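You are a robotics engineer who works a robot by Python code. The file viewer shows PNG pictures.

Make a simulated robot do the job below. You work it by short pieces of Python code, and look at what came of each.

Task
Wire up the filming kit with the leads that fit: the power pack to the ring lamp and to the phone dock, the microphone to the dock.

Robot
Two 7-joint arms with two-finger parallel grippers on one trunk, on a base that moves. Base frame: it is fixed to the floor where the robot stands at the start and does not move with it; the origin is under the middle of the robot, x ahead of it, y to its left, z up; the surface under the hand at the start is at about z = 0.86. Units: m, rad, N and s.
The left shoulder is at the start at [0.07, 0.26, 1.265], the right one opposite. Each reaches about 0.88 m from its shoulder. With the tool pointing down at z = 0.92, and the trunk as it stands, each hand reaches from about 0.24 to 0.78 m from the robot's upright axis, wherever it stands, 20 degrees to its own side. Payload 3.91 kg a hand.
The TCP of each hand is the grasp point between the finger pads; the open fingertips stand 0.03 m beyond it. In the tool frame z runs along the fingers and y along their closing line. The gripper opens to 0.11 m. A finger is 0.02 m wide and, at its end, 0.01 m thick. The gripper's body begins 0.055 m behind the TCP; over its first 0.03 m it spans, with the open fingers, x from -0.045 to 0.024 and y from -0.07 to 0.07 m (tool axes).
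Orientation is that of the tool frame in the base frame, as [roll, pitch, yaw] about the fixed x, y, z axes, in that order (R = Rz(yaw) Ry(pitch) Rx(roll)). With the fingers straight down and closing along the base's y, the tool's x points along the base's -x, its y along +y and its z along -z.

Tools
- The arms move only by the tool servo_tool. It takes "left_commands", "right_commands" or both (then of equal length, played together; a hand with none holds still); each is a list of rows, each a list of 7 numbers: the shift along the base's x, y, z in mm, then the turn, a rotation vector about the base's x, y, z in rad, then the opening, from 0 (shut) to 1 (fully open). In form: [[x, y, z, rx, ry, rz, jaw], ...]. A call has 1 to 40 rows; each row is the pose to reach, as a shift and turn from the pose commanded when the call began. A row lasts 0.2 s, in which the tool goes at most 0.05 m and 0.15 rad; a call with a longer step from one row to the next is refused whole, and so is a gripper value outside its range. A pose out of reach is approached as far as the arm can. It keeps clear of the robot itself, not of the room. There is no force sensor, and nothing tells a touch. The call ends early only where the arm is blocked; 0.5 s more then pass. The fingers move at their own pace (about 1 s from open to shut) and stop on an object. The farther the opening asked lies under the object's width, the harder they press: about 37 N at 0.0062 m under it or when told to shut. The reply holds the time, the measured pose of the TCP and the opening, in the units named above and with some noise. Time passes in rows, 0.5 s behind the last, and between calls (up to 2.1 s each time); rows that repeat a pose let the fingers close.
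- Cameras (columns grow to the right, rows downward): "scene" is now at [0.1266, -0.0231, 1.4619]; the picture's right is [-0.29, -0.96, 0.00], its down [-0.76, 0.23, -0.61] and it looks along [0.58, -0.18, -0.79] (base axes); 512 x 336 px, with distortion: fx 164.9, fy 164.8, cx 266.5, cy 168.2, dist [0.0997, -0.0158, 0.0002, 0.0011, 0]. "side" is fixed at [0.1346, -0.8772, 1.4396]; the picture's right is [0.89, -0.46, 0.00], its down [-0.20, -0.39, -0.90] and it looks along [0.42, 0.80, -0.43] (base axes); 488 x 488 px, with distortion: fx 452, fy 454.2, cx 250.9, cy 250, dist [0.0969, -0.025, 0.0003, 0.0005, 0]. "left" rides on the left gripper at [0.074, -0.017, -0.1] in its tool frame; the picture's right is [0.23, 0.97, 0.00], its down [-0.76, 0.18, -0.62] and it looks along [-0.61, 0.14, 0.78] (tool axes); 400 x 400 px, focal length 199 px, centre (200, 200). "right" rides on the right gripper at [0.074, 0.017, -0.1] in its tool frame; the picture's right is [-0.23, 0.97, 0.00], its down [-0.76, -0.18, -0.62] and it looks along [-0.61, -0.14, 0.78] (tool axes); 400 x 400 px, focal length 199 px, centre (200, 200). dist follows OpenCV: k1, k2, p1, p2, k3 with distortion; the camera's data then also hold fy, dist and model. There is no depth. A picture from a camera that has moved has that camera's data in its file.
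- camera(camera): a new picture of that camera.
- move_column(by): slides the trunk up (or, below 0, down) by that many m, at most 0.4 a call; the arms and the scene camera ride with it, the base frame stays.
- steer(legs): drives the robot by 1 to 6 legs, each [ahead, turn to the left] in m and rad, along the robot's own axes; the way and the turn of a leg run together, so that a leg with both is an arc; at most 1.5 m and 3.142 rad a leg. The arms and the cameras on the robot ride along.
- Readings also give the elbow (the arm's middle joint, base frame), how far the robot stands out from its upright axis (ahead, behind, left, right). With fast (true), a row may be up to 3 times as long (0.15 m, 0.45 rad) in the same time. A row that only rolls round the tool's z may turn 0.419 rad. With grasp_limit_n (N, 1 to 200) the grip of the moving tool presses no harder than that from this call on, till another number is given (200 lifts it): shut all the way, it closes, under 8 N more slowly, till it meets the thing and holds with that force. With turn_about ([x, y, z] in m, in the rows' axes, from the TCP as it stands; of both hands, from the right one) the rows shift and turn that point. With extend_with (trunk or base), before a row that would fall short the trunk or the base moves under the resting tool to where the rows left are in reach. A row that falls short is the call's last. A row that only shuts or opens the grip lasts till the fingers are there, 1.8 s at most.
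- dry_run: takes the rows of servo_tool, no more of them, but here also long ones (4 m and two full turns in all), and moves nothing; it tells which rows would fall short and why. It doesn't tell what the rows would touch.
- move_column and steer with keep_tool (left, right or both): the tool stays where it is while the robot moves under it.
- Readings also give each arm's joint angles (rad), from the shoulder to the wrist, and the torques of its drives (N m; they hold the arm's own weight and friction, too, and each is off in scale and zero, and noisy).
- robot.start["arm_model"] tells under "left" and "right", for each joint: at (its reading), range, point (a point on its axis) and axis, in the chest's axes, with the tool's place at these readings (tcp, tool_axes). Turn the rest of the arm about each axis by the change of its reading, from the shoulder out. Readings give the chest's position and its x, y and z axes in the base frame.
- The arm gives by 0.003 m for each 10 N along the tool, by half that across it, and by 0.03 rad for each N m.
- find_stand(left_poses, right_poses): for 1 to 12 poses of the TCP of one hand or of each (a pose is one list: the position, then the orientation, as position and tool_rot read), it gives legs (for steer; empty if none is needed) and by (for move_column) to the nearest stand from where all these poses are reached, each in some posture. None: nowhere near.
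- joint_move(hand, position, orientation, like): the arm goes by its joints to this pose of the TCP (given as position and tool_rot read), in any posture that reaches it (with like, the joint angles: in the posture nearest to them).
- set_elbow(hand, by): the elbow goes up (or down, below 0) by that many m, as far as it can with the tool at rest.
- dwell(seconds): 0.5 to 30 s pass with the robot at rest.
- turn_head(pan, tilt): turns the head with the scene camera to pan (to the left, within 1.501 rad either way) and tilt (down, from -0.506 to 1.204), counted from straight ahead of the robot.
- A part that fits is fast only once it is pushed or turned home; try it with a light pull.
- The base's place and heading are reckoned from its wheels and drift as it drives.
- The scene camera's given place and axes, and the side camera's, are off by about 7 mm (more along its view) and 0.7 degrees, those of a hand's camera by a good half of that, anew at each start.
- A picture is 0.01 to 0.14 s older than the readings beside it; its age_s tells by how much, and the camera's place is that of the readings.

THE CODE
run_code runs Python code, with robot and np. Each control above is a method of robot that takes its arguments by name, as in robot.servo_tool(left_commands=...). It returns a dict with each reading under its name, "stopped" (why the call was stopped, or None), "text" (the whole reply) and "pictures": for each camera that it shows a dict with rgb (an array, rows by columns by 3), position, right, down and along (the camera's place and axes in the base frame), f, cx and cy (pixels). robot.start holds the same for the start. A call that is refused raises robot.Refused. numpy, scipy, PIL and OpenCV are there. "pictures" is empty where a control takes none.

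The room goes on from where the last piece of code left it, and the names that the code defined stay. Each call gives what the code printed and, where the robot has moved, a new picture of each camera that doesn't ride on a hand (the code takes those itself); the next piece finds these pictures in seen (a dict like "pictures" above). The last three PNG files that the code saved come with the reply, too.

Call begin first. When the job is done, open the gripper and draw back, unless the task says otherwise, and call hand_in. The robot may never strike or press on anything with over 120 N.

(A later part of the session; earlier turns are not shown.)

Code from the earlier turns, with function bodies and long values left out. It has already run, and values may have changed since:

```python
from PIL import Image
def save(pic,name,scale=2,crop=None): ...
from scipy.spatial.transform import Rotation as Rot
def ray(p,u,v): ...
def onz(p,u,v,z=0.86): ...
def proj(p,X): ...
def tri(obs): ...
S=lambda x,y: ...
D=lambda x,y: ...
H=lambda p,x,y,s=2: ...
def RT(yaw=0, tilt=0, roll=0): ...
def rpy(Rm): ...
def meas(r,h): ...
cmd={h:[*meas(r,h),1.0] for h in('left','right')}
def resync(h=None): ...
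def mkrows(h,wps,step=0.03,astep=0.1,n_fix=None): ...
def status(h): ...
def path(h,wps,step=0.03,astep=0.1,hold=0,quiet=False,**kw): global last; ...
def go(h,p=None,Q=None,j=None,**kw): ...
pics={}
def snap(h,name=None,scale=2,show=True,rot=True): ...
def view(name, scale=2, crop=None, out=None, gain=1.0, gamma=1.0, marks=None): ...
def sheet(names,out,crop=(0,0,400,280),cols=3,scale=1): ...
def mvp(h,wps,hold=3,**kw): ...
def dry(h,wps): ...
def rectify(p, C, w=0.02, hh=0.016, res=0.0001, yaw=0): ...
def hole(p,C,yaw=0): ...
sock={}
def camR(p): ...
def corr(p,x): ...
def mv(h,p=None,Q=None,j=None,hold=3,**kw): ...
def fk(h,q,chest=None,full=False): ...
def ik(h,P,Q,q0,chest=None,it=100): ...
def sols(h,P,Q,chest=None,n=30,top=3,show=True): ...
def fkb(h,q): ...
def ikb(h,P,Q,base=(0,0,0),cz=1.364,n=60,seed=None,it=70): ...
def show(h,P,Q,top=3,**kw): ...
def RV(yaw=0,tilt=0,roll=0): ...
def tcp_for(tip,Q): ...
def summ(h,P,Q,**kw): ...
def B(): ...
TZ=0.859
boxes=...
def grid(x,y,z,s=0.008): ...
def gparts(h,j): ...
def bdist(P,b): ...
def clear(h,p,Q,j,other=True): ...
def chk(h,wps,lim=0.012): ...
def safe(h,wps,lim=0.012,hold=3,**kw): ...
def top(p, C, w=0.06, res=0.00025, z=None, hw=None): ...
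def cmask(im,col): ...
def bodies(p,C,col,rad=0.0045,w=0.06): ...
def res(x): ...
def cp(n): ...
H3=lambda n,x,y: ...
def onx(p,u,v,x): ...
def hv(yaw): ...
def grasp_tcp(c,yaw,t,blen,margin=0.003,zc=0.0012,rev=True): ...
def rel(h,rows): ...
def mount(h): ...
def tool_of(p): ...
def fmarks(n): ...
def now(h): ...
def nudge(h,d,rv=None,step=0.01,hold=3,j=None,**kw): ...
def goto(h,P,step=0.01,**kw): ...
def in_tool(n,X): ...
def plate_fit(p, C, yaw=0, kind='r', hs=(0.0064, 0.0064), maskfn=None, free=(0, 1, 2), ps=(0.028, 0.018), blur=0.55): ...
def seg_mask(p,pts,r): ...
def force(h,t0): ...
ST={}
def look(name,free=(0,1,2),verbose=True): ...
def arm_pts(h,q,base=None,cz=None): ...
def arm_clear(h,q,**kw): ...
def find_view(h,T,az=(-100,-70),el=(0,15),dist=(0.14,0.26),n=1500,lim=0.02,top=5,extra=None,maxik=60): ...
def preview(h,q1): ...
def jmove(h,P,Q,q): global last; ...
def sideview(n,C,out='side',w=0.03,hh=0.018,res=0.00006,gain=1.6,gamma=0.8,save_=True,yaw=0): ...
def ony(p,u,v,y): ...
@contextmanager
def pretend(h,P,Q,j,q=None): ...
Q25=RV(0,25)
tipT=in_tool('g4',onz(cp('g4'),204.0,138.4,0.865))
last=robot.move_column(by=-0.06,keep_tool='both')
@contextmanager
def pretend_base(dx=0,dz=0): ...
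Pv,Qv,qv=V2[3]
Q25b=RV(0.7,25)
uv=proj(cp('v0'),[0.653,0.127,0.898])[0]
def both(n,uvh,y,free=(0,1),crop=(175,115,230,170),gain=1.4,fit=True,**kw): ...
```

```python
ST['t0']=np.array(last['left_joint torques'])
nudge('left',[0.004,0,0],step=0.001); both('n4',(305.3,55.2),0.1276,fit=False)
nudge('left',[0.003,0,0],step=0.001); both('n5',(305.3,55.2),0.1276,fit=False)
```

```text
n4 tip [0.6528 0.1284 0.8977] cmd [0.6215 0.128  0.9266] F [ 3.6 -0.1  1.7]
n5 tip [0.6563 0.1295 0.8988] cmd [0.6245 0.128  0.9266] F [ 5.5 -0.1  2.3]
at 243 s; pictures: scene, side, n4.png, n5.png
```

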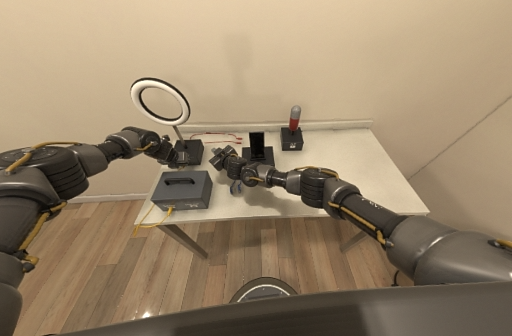

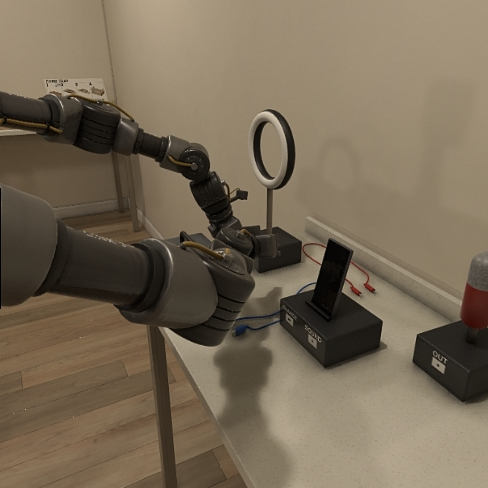

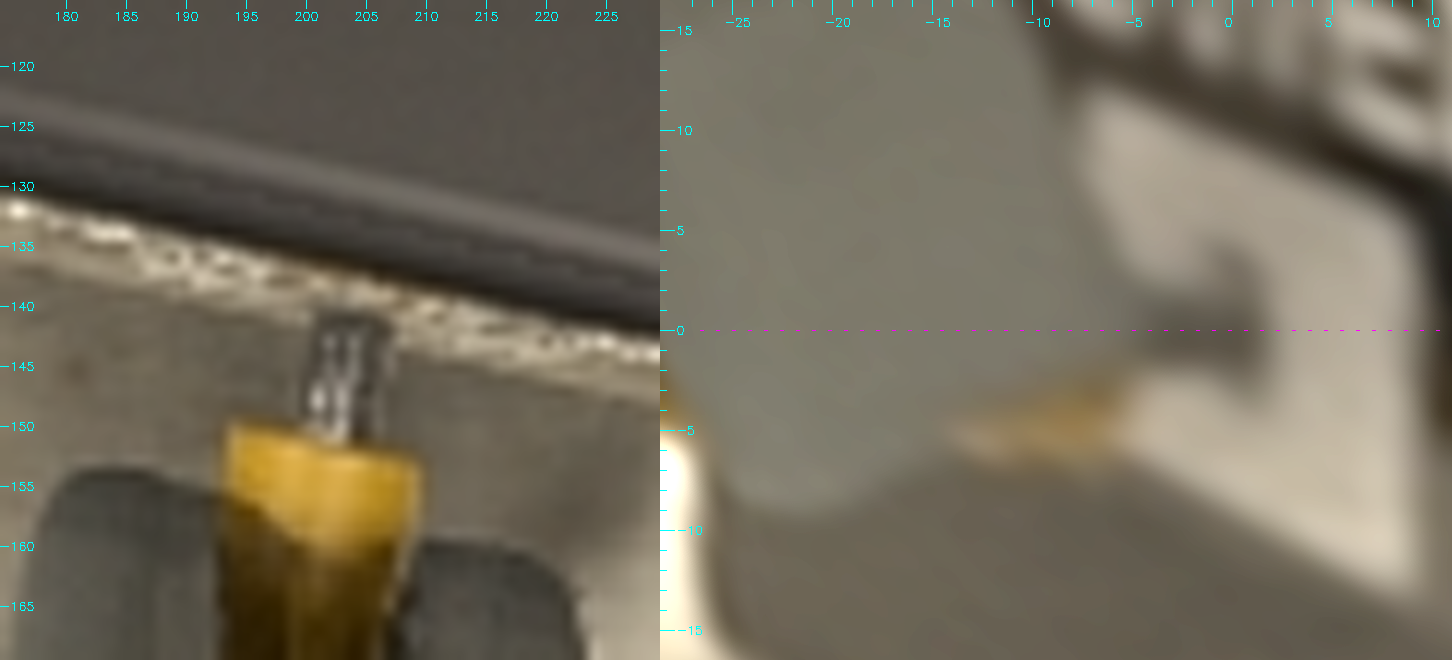

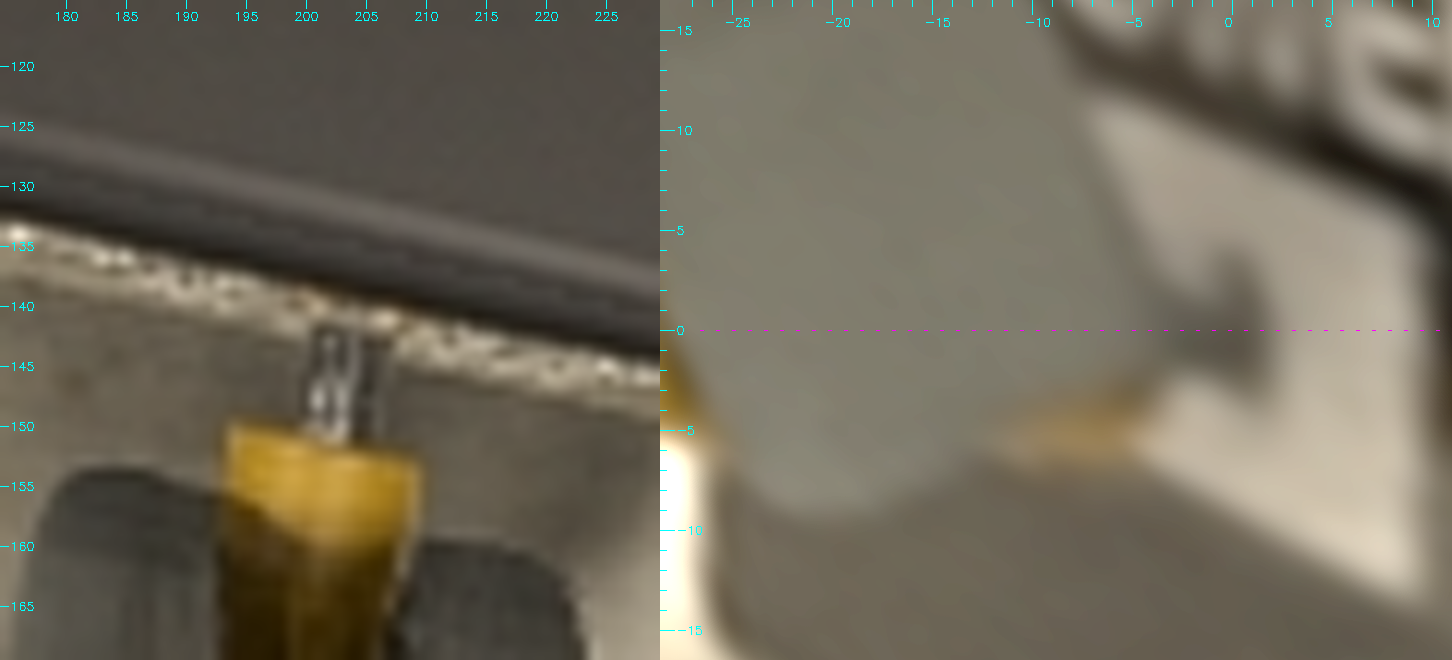

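```python
nudge('left',[0.003,0,0],step=0.001); both('n6',(305.3,55.2),0.1276,fit=False)
nudge('left',[0.003,0,0],step=0.001); both('n7',(305.3,55.2),0.1276,fit=False)
```

```text
n6 tip [0.6572 0.13   0.8993] cmd [0.6275 0.128  0.9266] F [ 8.9 -0.5  1.9]
n7 tip [0.6608 0.1291 0.8988] cmd [0.6305 0.128  0.9266] F [ 9.6 -1.1  1.5]
at 246 s; pictures: scene, side, n6.png, n7.png
```

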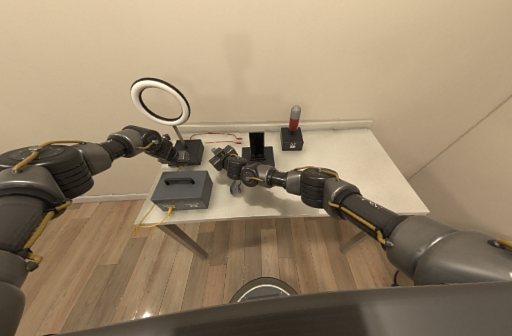

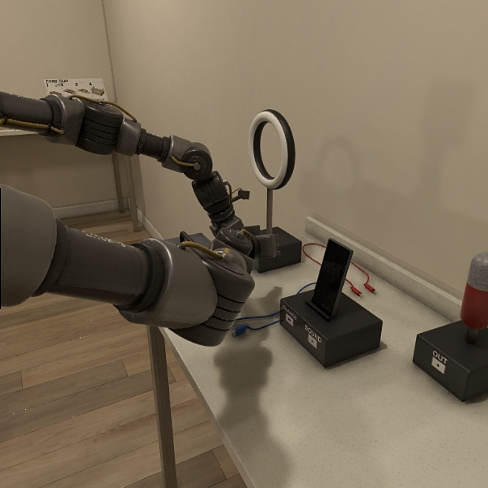

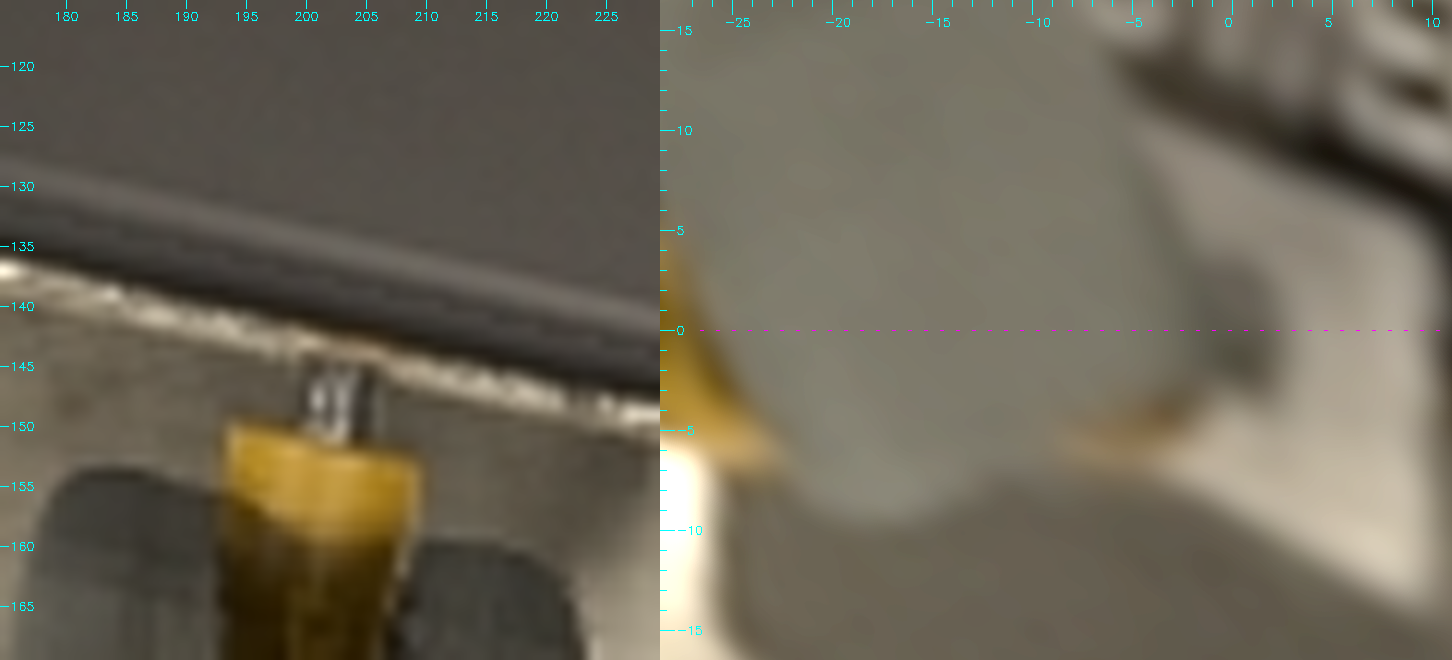

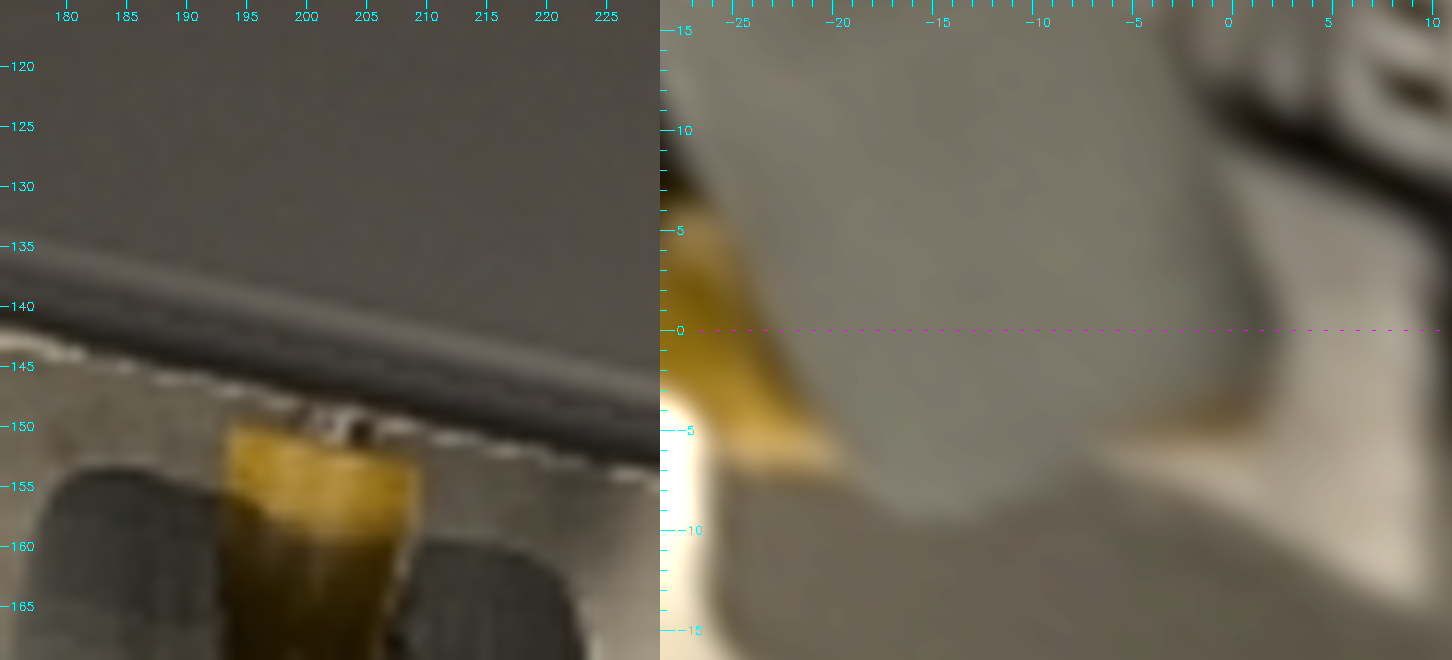

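```python
nudge('left',[0.002,0,0],step=0.001); both('n8',(305.3,55.2),0.1276,fit=False)
nudge('left',[0.002,0,0],step=0.001); both('n9',(305.3,55.2),0.1276,fit=False)
```

```text
n8 tip [0.6623 0.1297 0.8969] cmd [0.6325 0.128  0.9266] F [10.6  1.3  2. ]
n9 tip [0.6623 0.1297 0.8969] cmd [0.6345 0.128  0.9266] F [15.8  1.1 -1.3]
at 248 s; pictures: scene, side, n8.png, n9.png
```

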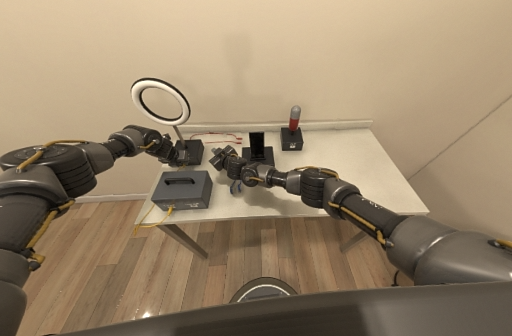

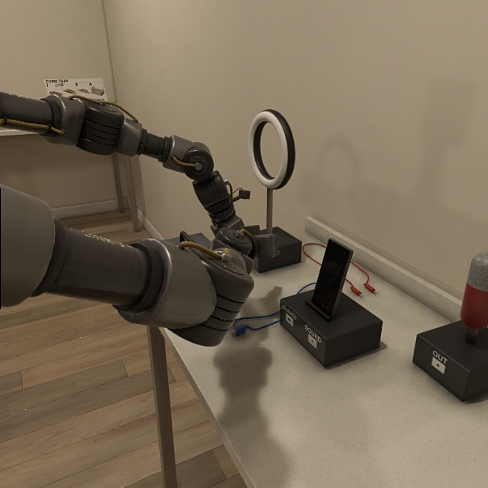

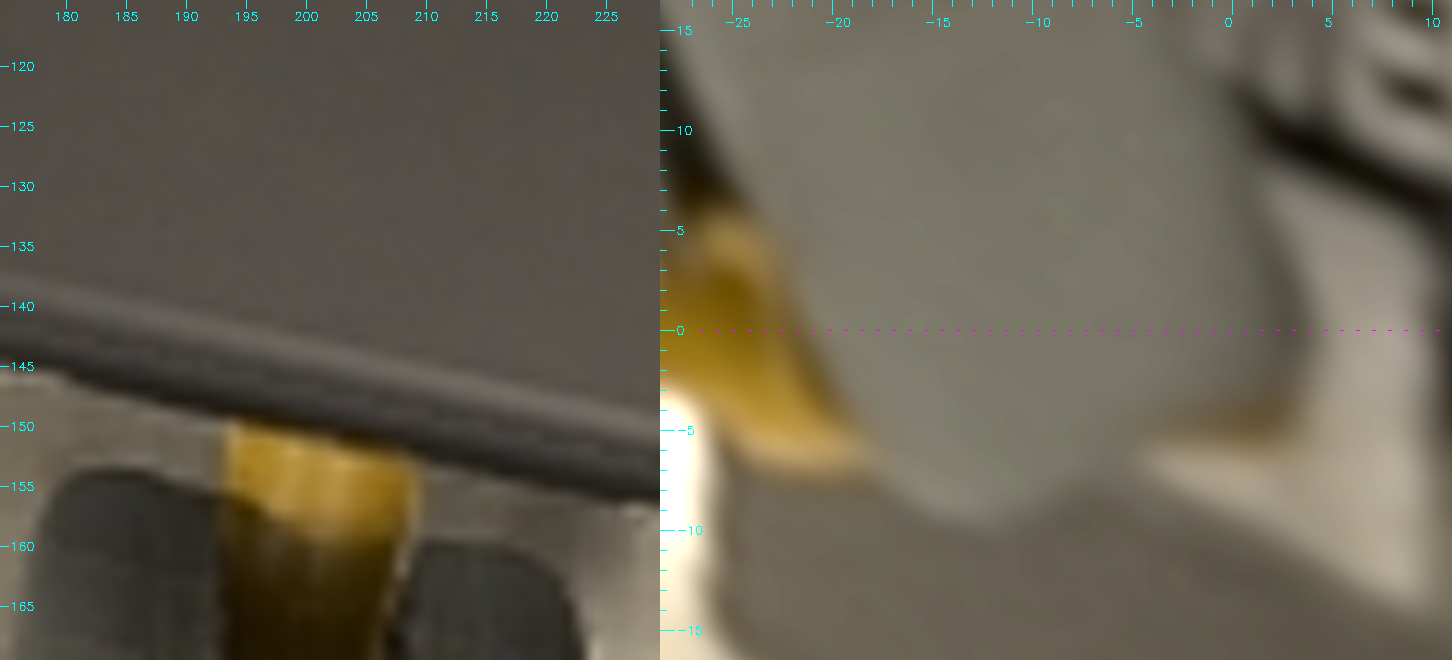

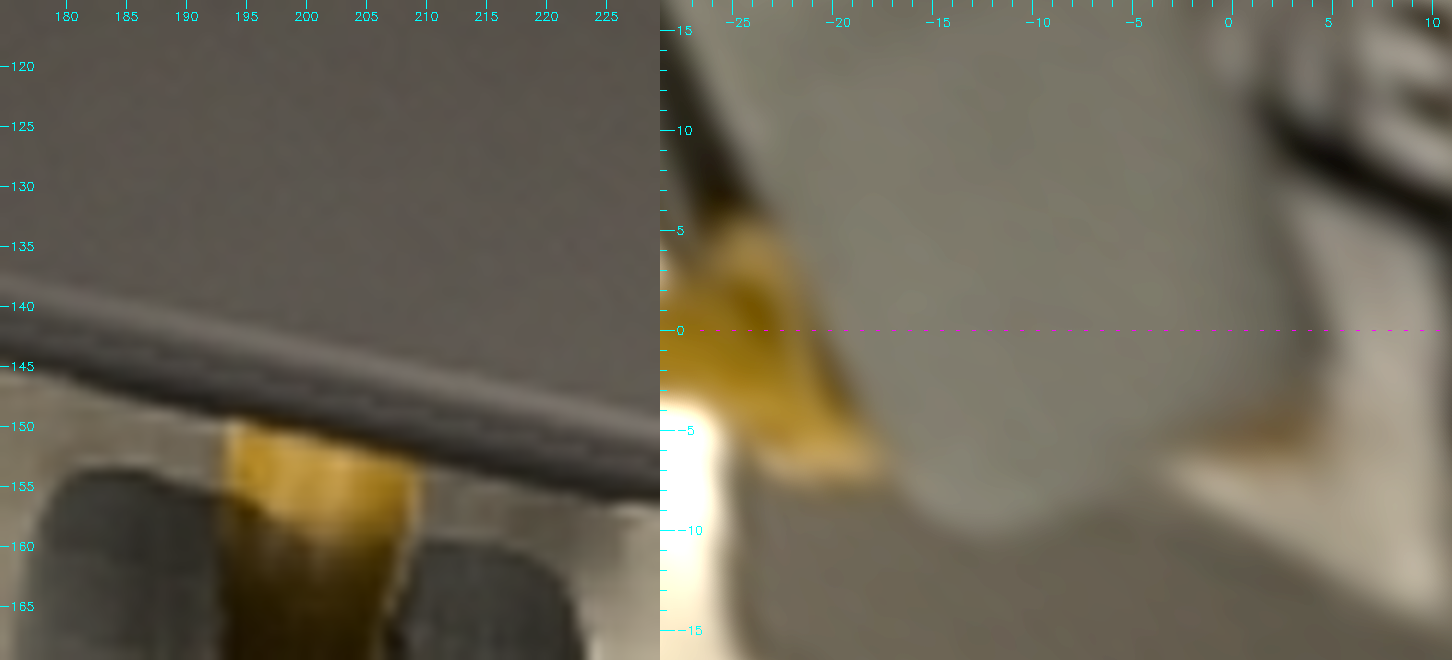

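```python
nudge('left',[-0.0055,0,0],step=0.002); print(force('left',ST['t0']))
nudge('left',[-0.002,0,0],step=0.001); both('n10',(305.3,55.2),0.1276,fit=False)
nudge('left',[0.004,0,0],step=0.001); print(force('left',ST['t0']))
nudge('left',[-0.0012,0,0],step=0.001); print(force('left',ST['t0']))
```

```text
[ 3.618  -0.8485  2.4443]
n10 tip [0.6628 0.129  0.898 ] cmd [0.627  0.128  0.9266] F [-1.2 -1.7  1.6]
[ 4.9781 -0.5977  1.2007]
[ 3.1936 -0.7092  1.7326]
at 253 s; pictures: scene, side, n10.png
```

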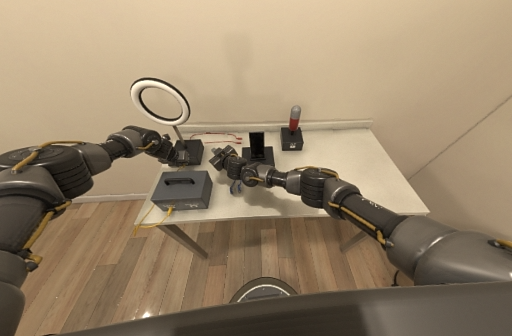

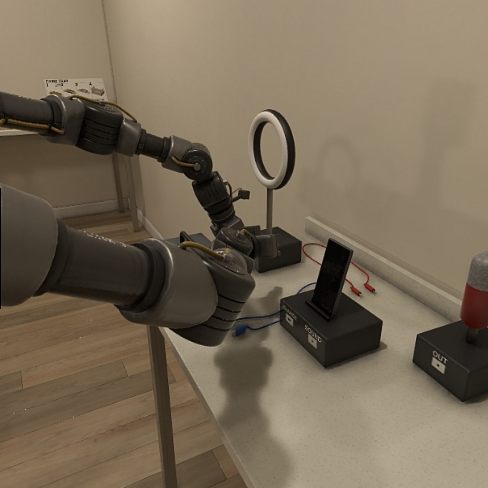

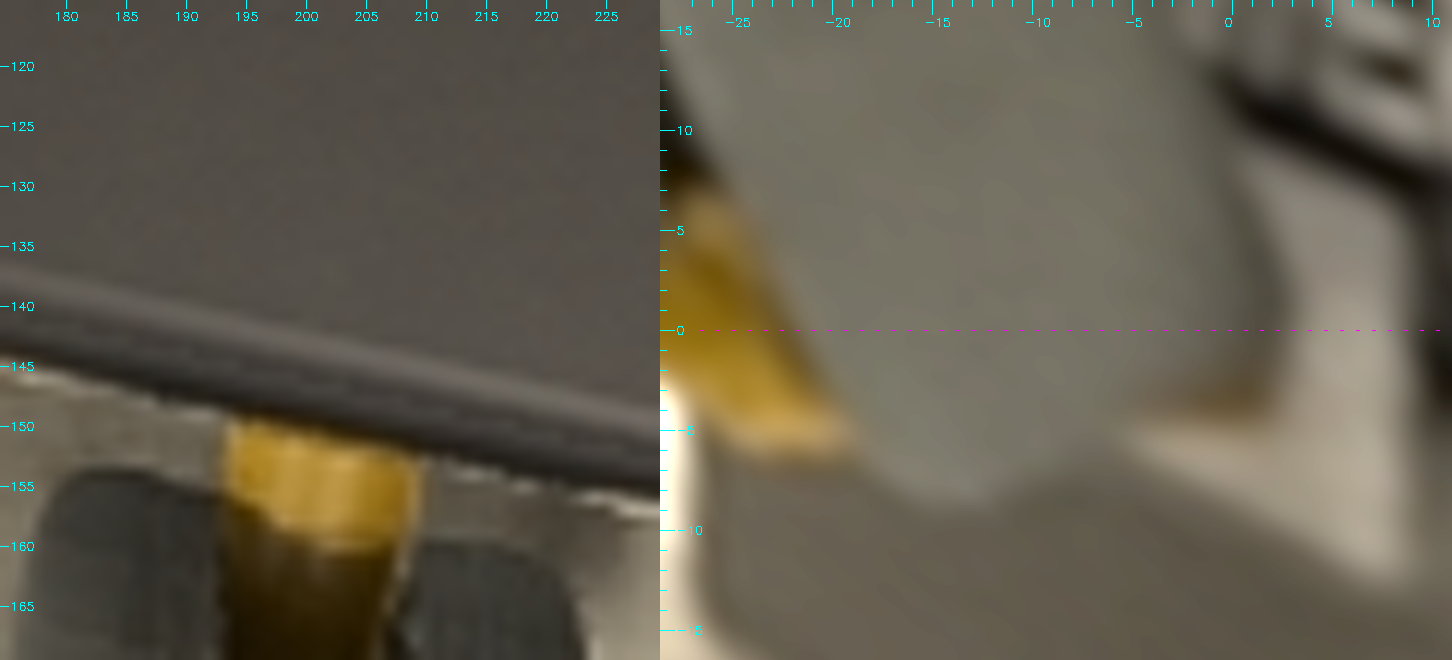

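```python
nudge('left',[-0.0015,0,0],step=0.001)
go('left',None,None,0.3,hold=2,quiet=True)
nudge('left',[-0.006,0,0.012],step=0.005,hold=0); nudge('left',[-0.018,0,0.04],step=0.008)
snap('left','j0',show=False); snap('right','j0v',show=False)
view('j0',4,(80,60,330,250)); view('j0v',8,(270,10,400,100),gain=1.3,gamma=0.8)
```

```text
at 258 s; pictures: scene, side, j0.png, j0v.png
```

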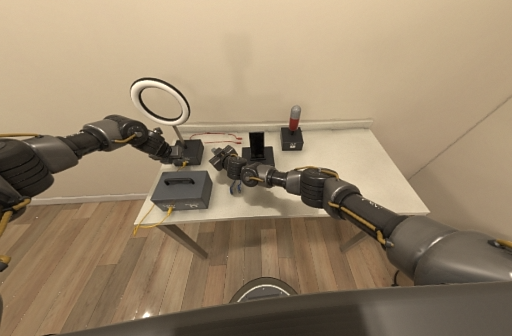

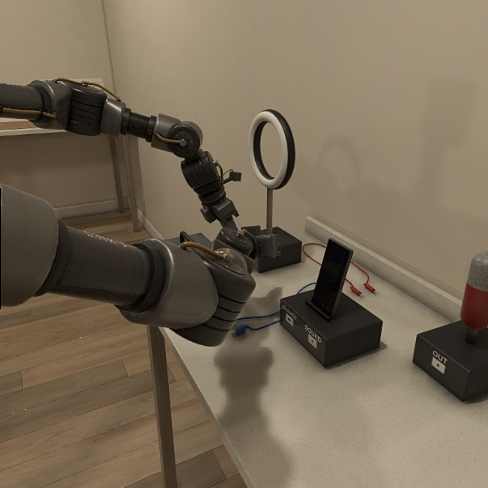

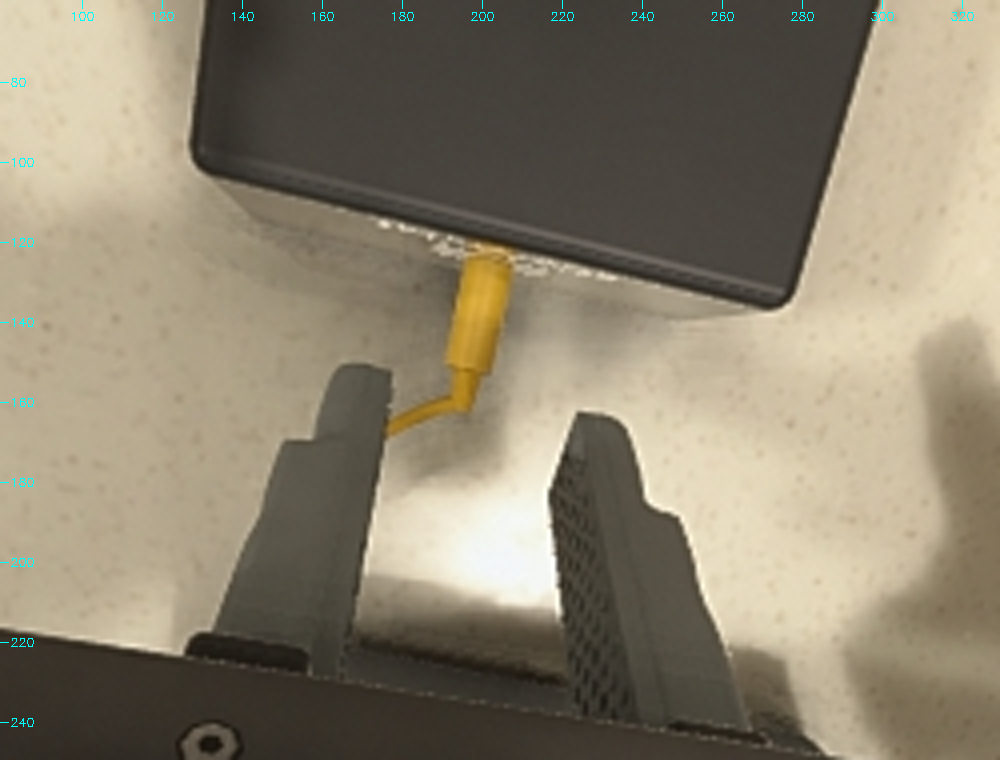

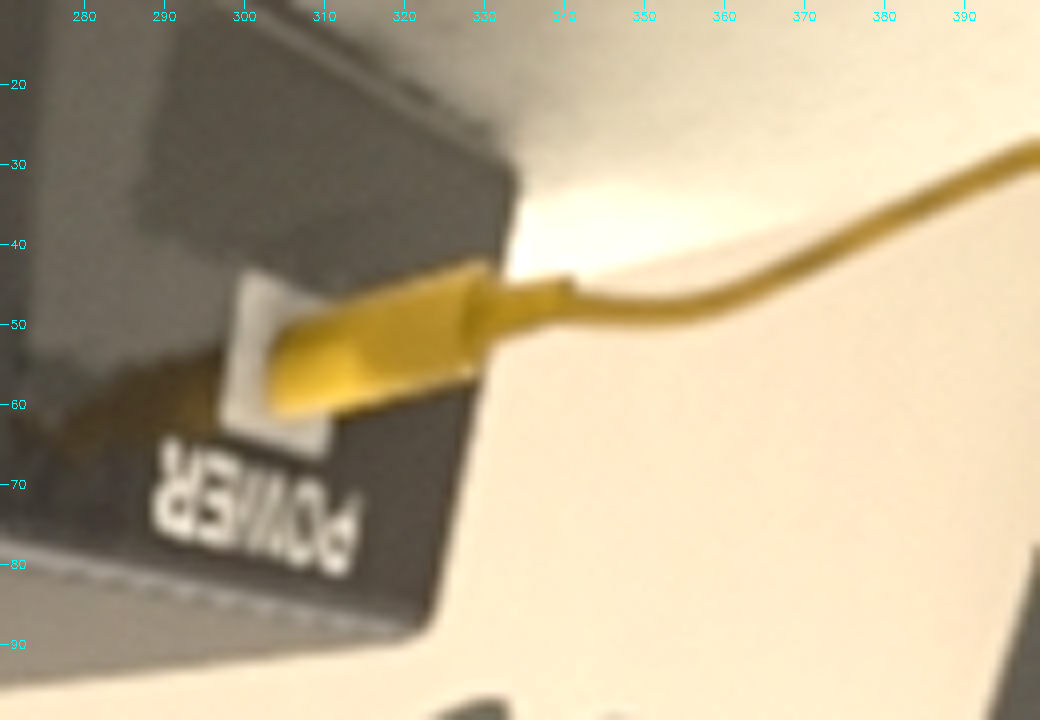

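```python
safe('right',[(Pv+[-0.03,-0.03,0.05],Qv),([0.52,-0.2,1.13],Qv),([0.50,-0.42,1.14],Qv)],lim=0.025,hold=0)
Qpark=RT(15,50,0)@Rot.from_euler('z',0).as_matrix()
print(Qv.round(2))
safe('right',[([0.52,-0.62,1.08],Rot.from_euler('z',-20,degrees=True).as_matrix()@Qv)],hold=0)
safe('left',[([0.57,0.12,1.05],RV(0,25)),([0.52,-0.02,1.08],RV(0,20)),([0.49,-0.125,1.0],RV(0,15)),([0.47,-0.125,0.935],RV(0,25),0.6)],lim=0.012)
snap('left','b2',show=False); view('b2',3,(0,0,400,270)); view('b2',10,(150,110,260,200),out='b2z')
```

```text
clear mm: [(38.3, 'body/phone'), (45.1, 'back/phone'), (50.5, 'body/pack')]
dry: every row is in reach
right p=[ 0.5012 -0.4199  1.1403] err_mm=[1.2 0.1 0.3] rot_err=[-0.004  0.003  0.005] gap=0.0 q=[1.028, 0.981, -1.438, 2.135, 0.024, -0.565, 1.021] elbow=[0.2141, -0.8023, 1.2421]
[[-0.09 -0.63  0.77]
 [-0.35  0.74  0.57]
 [-0.93 -0.22 -0.29]]
clear mm: [(136.8, 'cam/table'), (174.9, 'fing/phone'), (198.8, 'back/table')]
dry: every row is in reach
right p=[ 0.5214 -0.6215  1.0804] err_mm=[ 1.4 -1.5  0.4] rot_err=[-0.002  0.002  0.007] gap=0.0 q=[0.845, 1.232, -1.464, 1.943, 0.33, -0.415, 1.009] elbow=[0.1283, -0.8558, 1.2608]
clear mm: [(33.5, 'cam/ring'), (36.0, 'body/pack'), (44.6, 'fing/table')]
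dry: every row is in reach
left p=[ 0.4684 -0.1266  0.9356] err_mm=[-1.6 -1.6  0.6] rot_err=[-0.001 -0.003  0.004] gap=0.0659 q=[1.367, 0.276, -1.906, 1.665, -1.082, -0.66, -0.271] elbow=[0.347, 0.0938, 1.2721]
at 268 s; pictures: scene, side, b2.png, b2z.png
```

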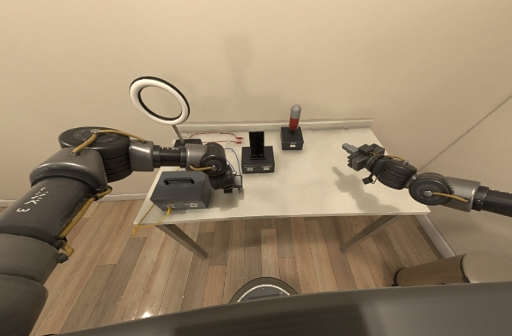

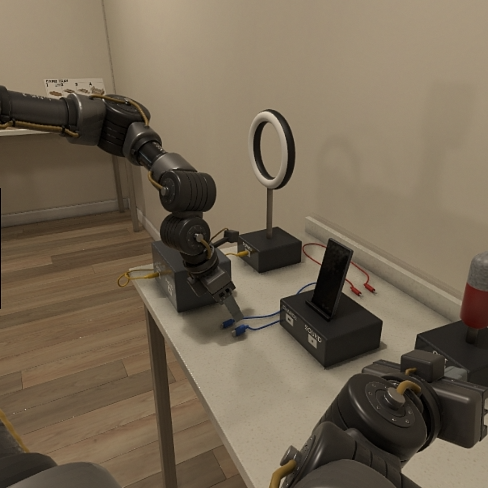

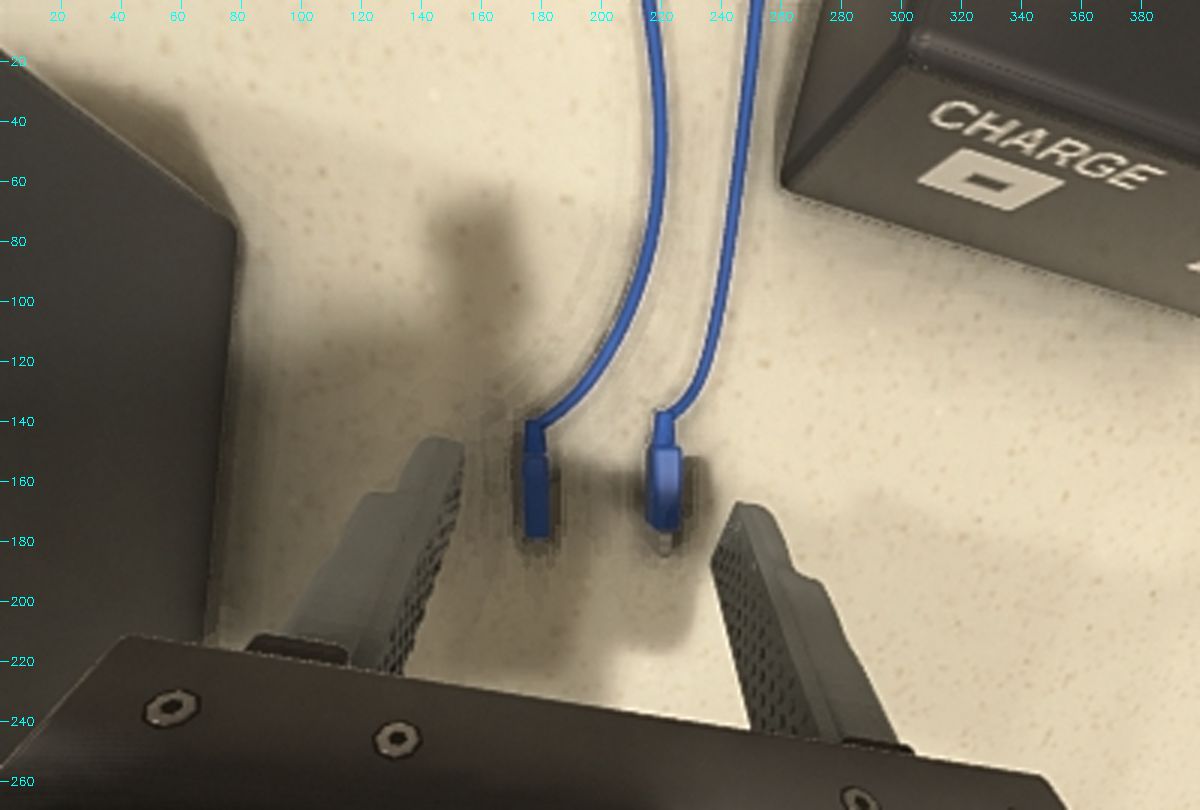

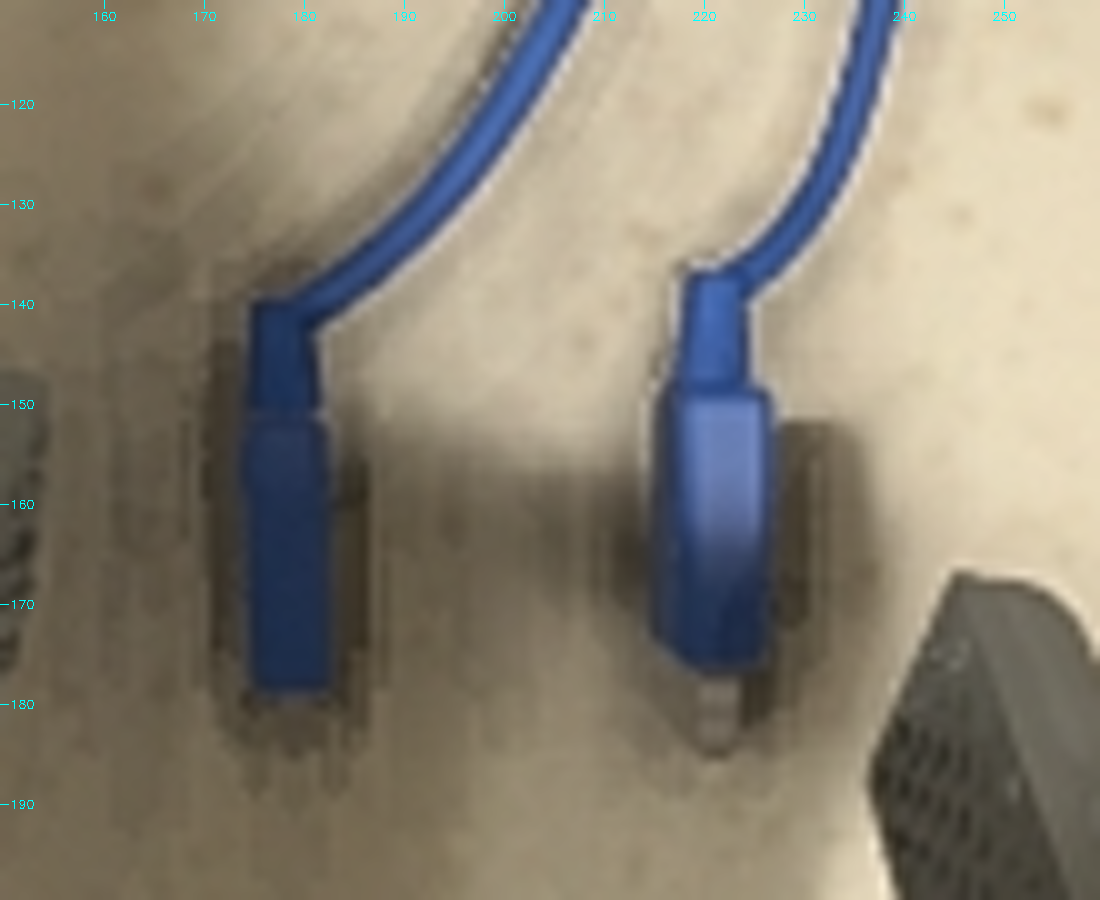

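```python
p=cp('b2')
for nm,pts,z in [('A',[(222.2,148.5),(221.7,176.3)],0.877),('C',[(177.5,150.8),(178.2,178.6)],0.873)]:
    a,b=[onz(p,*u,z) for u in pts]; print(nm,a,b,(a+b)/2,np.linalg.norm(a-b),np.degrees(np.arctan2(*(b-a)[1::-1])))
print('A width',np.linalg.norm(onz(p,217.5,160,.877)-onz(p,226.5,160,.877)),'C',np.linalg.norm(onz(p,174,165,.873)-onz(p,182.3,165,.873)))
C,r_=tri([H3('b2',989,181),H3('b0',992,122)]); print(C,r_)
C=onz(*H3('b2',989,181),0.900); print(C); hh=hole(p,C); print(hh)
print('dock corner',onz(*H3('b2',783,186),TZ),onz(*H3('b2',1199,318),TZ))
# side picture from earlier for heights
q=cp('b1'); print('A front edge',ony(q,172.5,124,-0.1525),ony(q,168.5,146,-0.1525))
im=rectify(p,C,0.018,0.014,0.00005)[0]; im2=rectify(cp('p2'),[0.395,0.037,0.902],0.018,0.014,0.00005)[0]
Image.fromarray(np.hstack([im,np.clip(im2*1.8,0,255).astype(np.uint8)])).save('a.png')
```

```text
A [ 0.4996 -0.1471  0.877 ] [ 0.4749 -0.1525  0.877 ] [ 0.4873 -0.1498  0.877 ] 0.025268331875076898 -167.765196802082
C [ 0.4894 -0.1079  0.873 ] [ 0.4645 -0.1131  0.873 ] [ 0.477  -0.1105  0.873 ] 0.02539531267372085 -168.3261227560147
A width 0.008418693468271113 C 0.007640288430062415
[ 0.5759 -0.2055  0.9042] [array([0.1, 0. ]), array([-0.1, -0. ])]
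[ 0.5782 -0.208   0.9   ]
{'uv': array([328.6268,  60.4379]), 'uvp': array([328.9105,  60.0592]), 'X': array([ 0.5782, -0.208 ,  0.8993]), 'Xp': array([ 0.5782, -0.2078,  0.8998]), 'hs': array([10.3,  4. ]), 'ps': array([28.8, 18.3]), 'd': np.float64(7.249781266125725)}
dock corner [ 0.5832 -0.1682  0.859 ] [ 0.5805 -0.3233  0.859 ]
A front edge [ 0.4931 -0.1525  0.85  ] [ 0.4925 -0.1525  0.8699]
at 268 s; pictures: a.png
```

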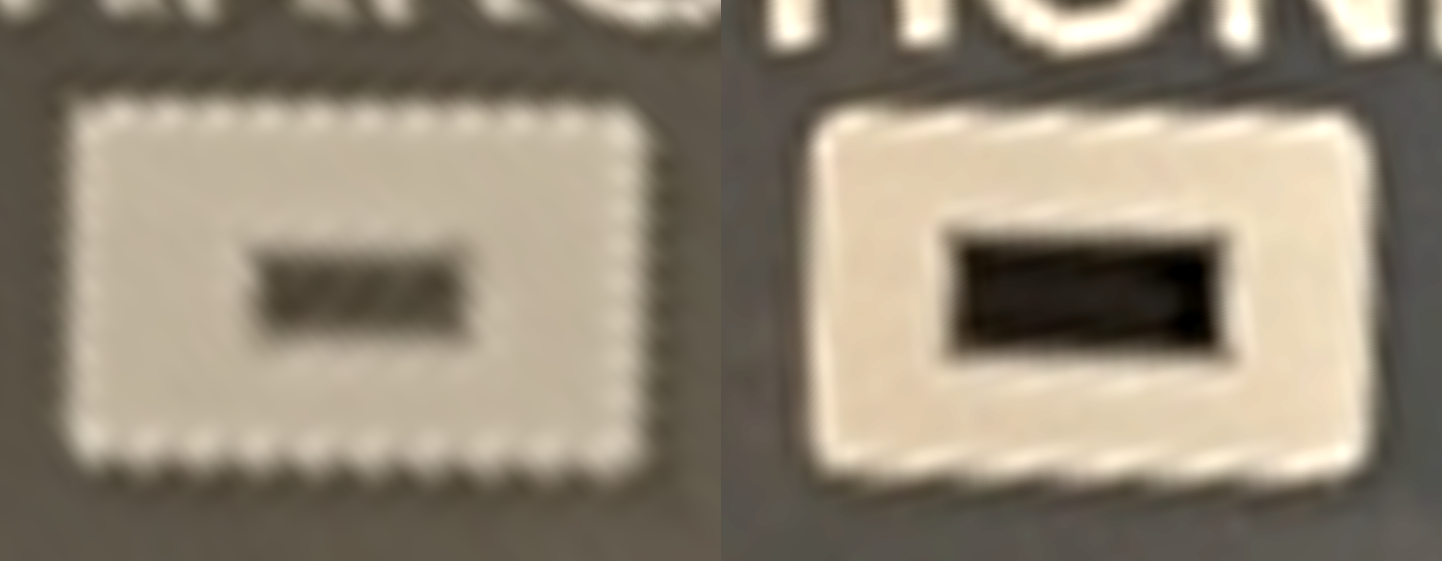

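```python
sock['charge']=np.array([0.578,-0.208,0.899]); boxes['dock']=([0.578,-0.33,TZ],[0.72,-0.165,0.926])
QAe=RT(192,0); cA=np.array([0.4873,-0.1498,0])
PA=cA+[0,0,TZ+0.011+0.03]
safe('left',[(PA+[0,0,0.04],QAe,0.3),(PA+[0,0,0.015],QAe,0.3)],lim=0.012,step=0.015)
snap('left','g0',show=False); view('g0',7,(120,90,280,220),marks=fmarks('g0')); print(now('left')[0])
```

```text
clear mm: [(26.0, 'fing/table'), (43.8, 'body/pack'), (59.3, 'back/pack')]
dry: every row is in reach
left p=[ 0.4871 -0.151   0.9146] err_mm=[-0.2 -1.2 -0.4] rot_err=[ 0.007 -0.001  0.002] gap=0.0326 q=[1.339, 0.084, -1.817, 1.093, -1.236, -0.091, -0.367] elbow=[0.3503, 0.0184, 1.2665]
[ 0.4848 -0.1517  0.9143]
at 270 s; pictures: scene, side, g0.png
```

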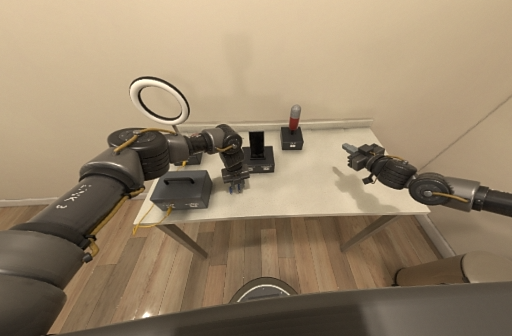

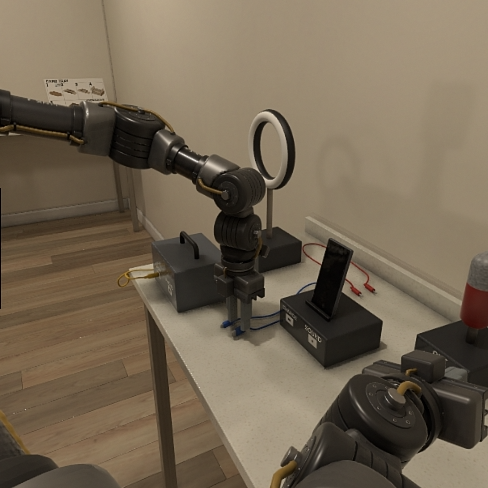

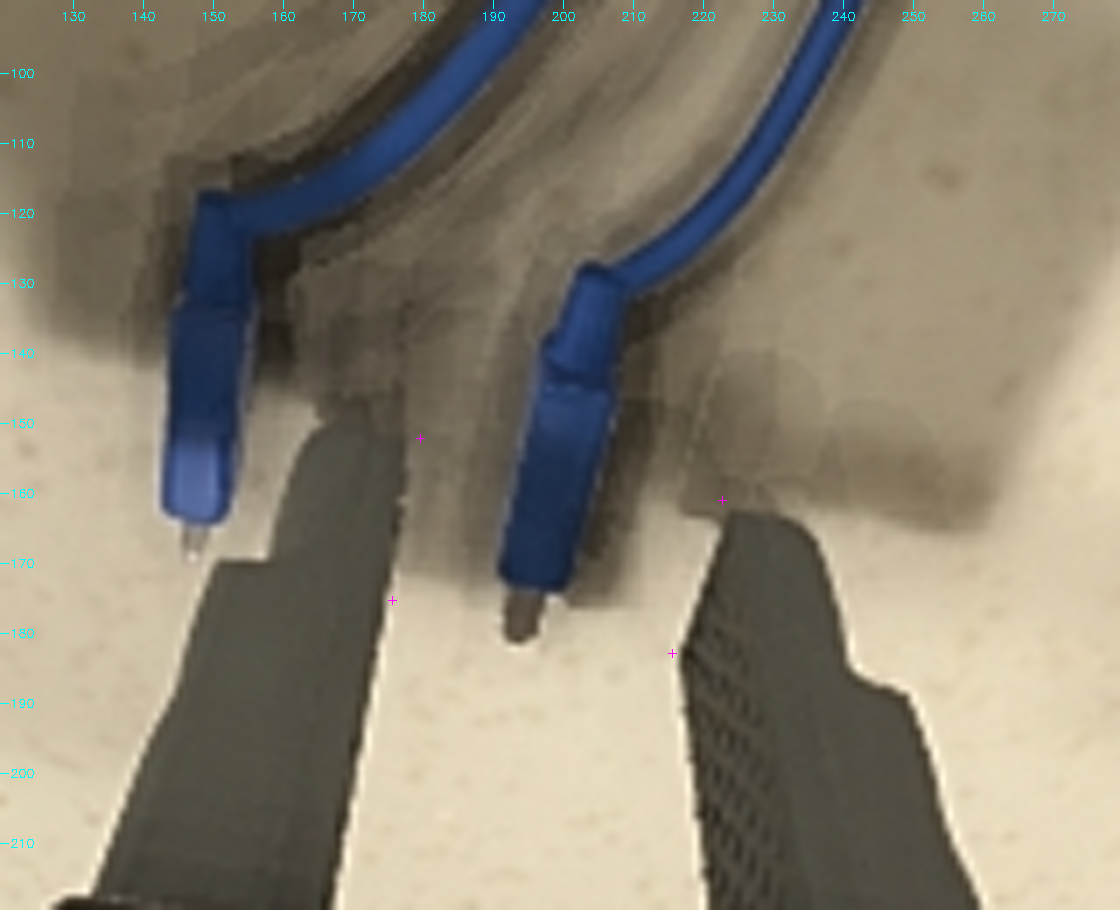

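```python
print(tri([(cp('b2'),222.2,148.5),(cp('g0'),202.4,144.6)]),tri([(cp('b2'),221.7,176.3),(cp('g0'),195.8,173.8)]))
print('C',tri([(cp('b2'),177.5,150.8),(cp('g0'),149.2,133.5)]),tri([(cp('b2'),178.2,178.6),(cp('g0'),147.2,164)]))
a,b=onz(cp('g0'),202.4,144.6,0.877),onz(cp('g0'),195.8,173.8,0.877); c=(a+b)/2; print(c)
goto('left',[c[0],c[1],TZ+0.011+0.03],step=0.004); snap('left','g1',show=False); view('g1',7,(120,90,280,220))
```

```text
(array([ 0.4997, -0.1477,  0.8748]), [array([0.1, 0. ]), array([-0.1, -0.1])]) (array([ 0.4748, -0.1532,  0.8755]), [array([0.4, 0.1]), array([-0.4, -0.2])])
C (array([ 0.4893, -0.1083,  0.871 ]), [array([0.4, 0.2]), array([-0.5, -0.3])]) (array([ 0.4642, -0.1137,  0.8716]), [array([0.6, 0.2]), array([-0.7, -0.4])])
[ 0.4881 -0.1503  0.877 ]
at [ 0.4879 -0.1497  0.9006] err mm [-0.2  0.7  0.6] tq [24.14, -0.7, 6.45, 1.35, -0.17, -0.18, -0.04]
at 272 s; pictures: scene, side, g1.png
```

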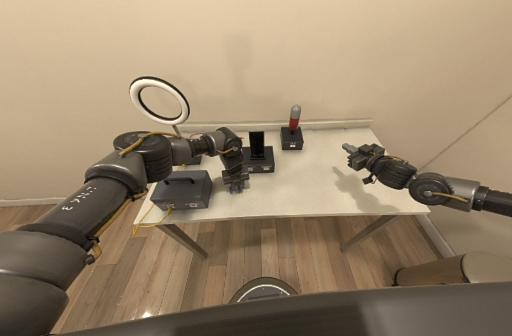

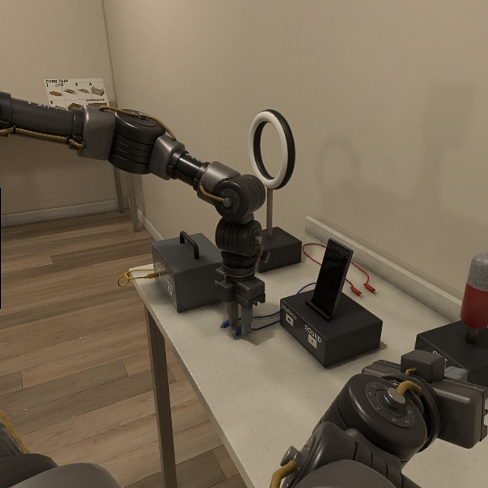

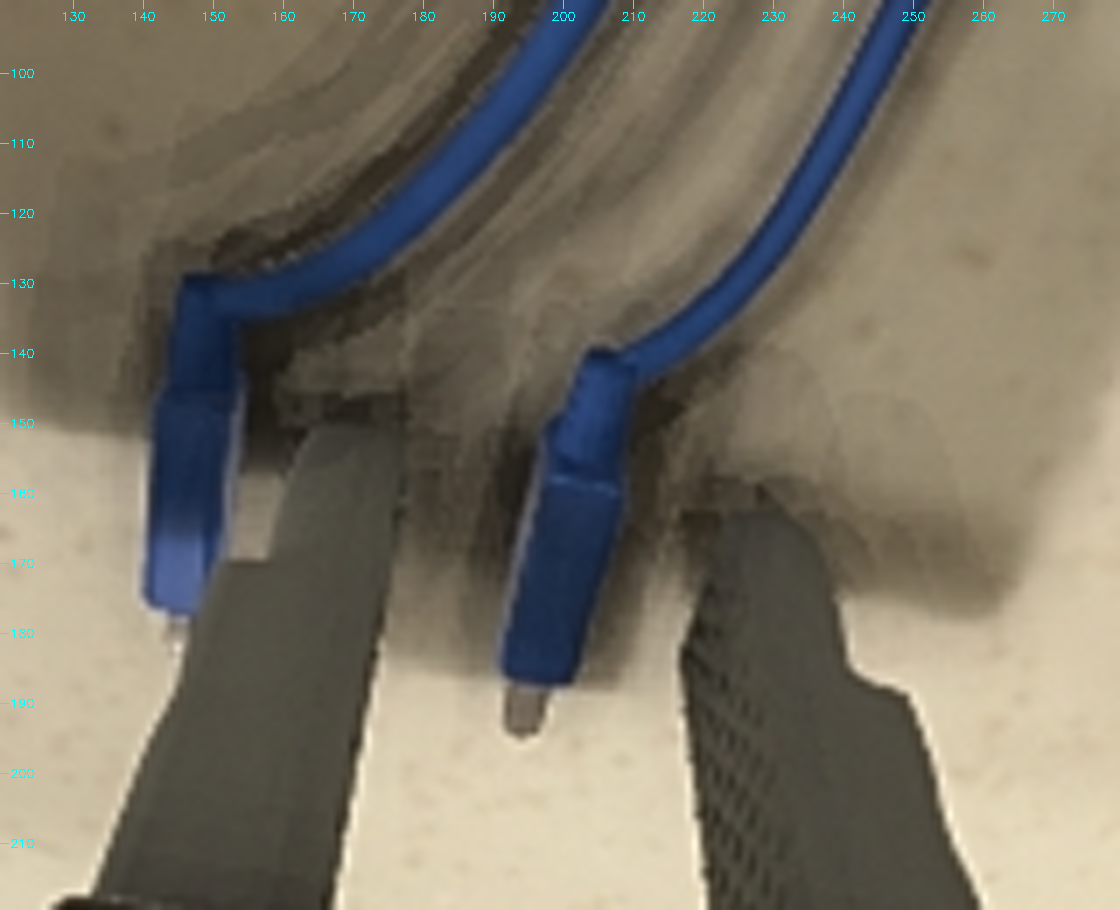

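```python
nudge('left',np.array([0.0002,-0.0008,-0.0016])); zg=now('left')[0][2]; zc=cmd['left'][0][2]; print(zg,zc)
go('left',None,None,0.0,hold=5,grasp_limit_n=15); snap('left','g4',show=False)
nudge('left',[0,0,0.025],step=0.006); snap('left','g5',show=False); print(last['left_finger_gap'])
sheet(['g1','g4','g5'],'sh',crop=(160,115,240,215),scale=5)
```

```text
0.8991056175730296 0.8991473589565444
left p=[ 0.4902 -0.15    0.9003] err_mm=[-0.5 -0.8  1.2] rot_err=[ 0.008 -0.     0.002] gap=0.0079 q=[1.314, 0.065, -1.836, 1.028, -1.208, -0.082, -0.405] elbow=[0.3496, 0.0117, 1.2513]
0.0079
at 277 s; pictures: scene, side, sh.png
```

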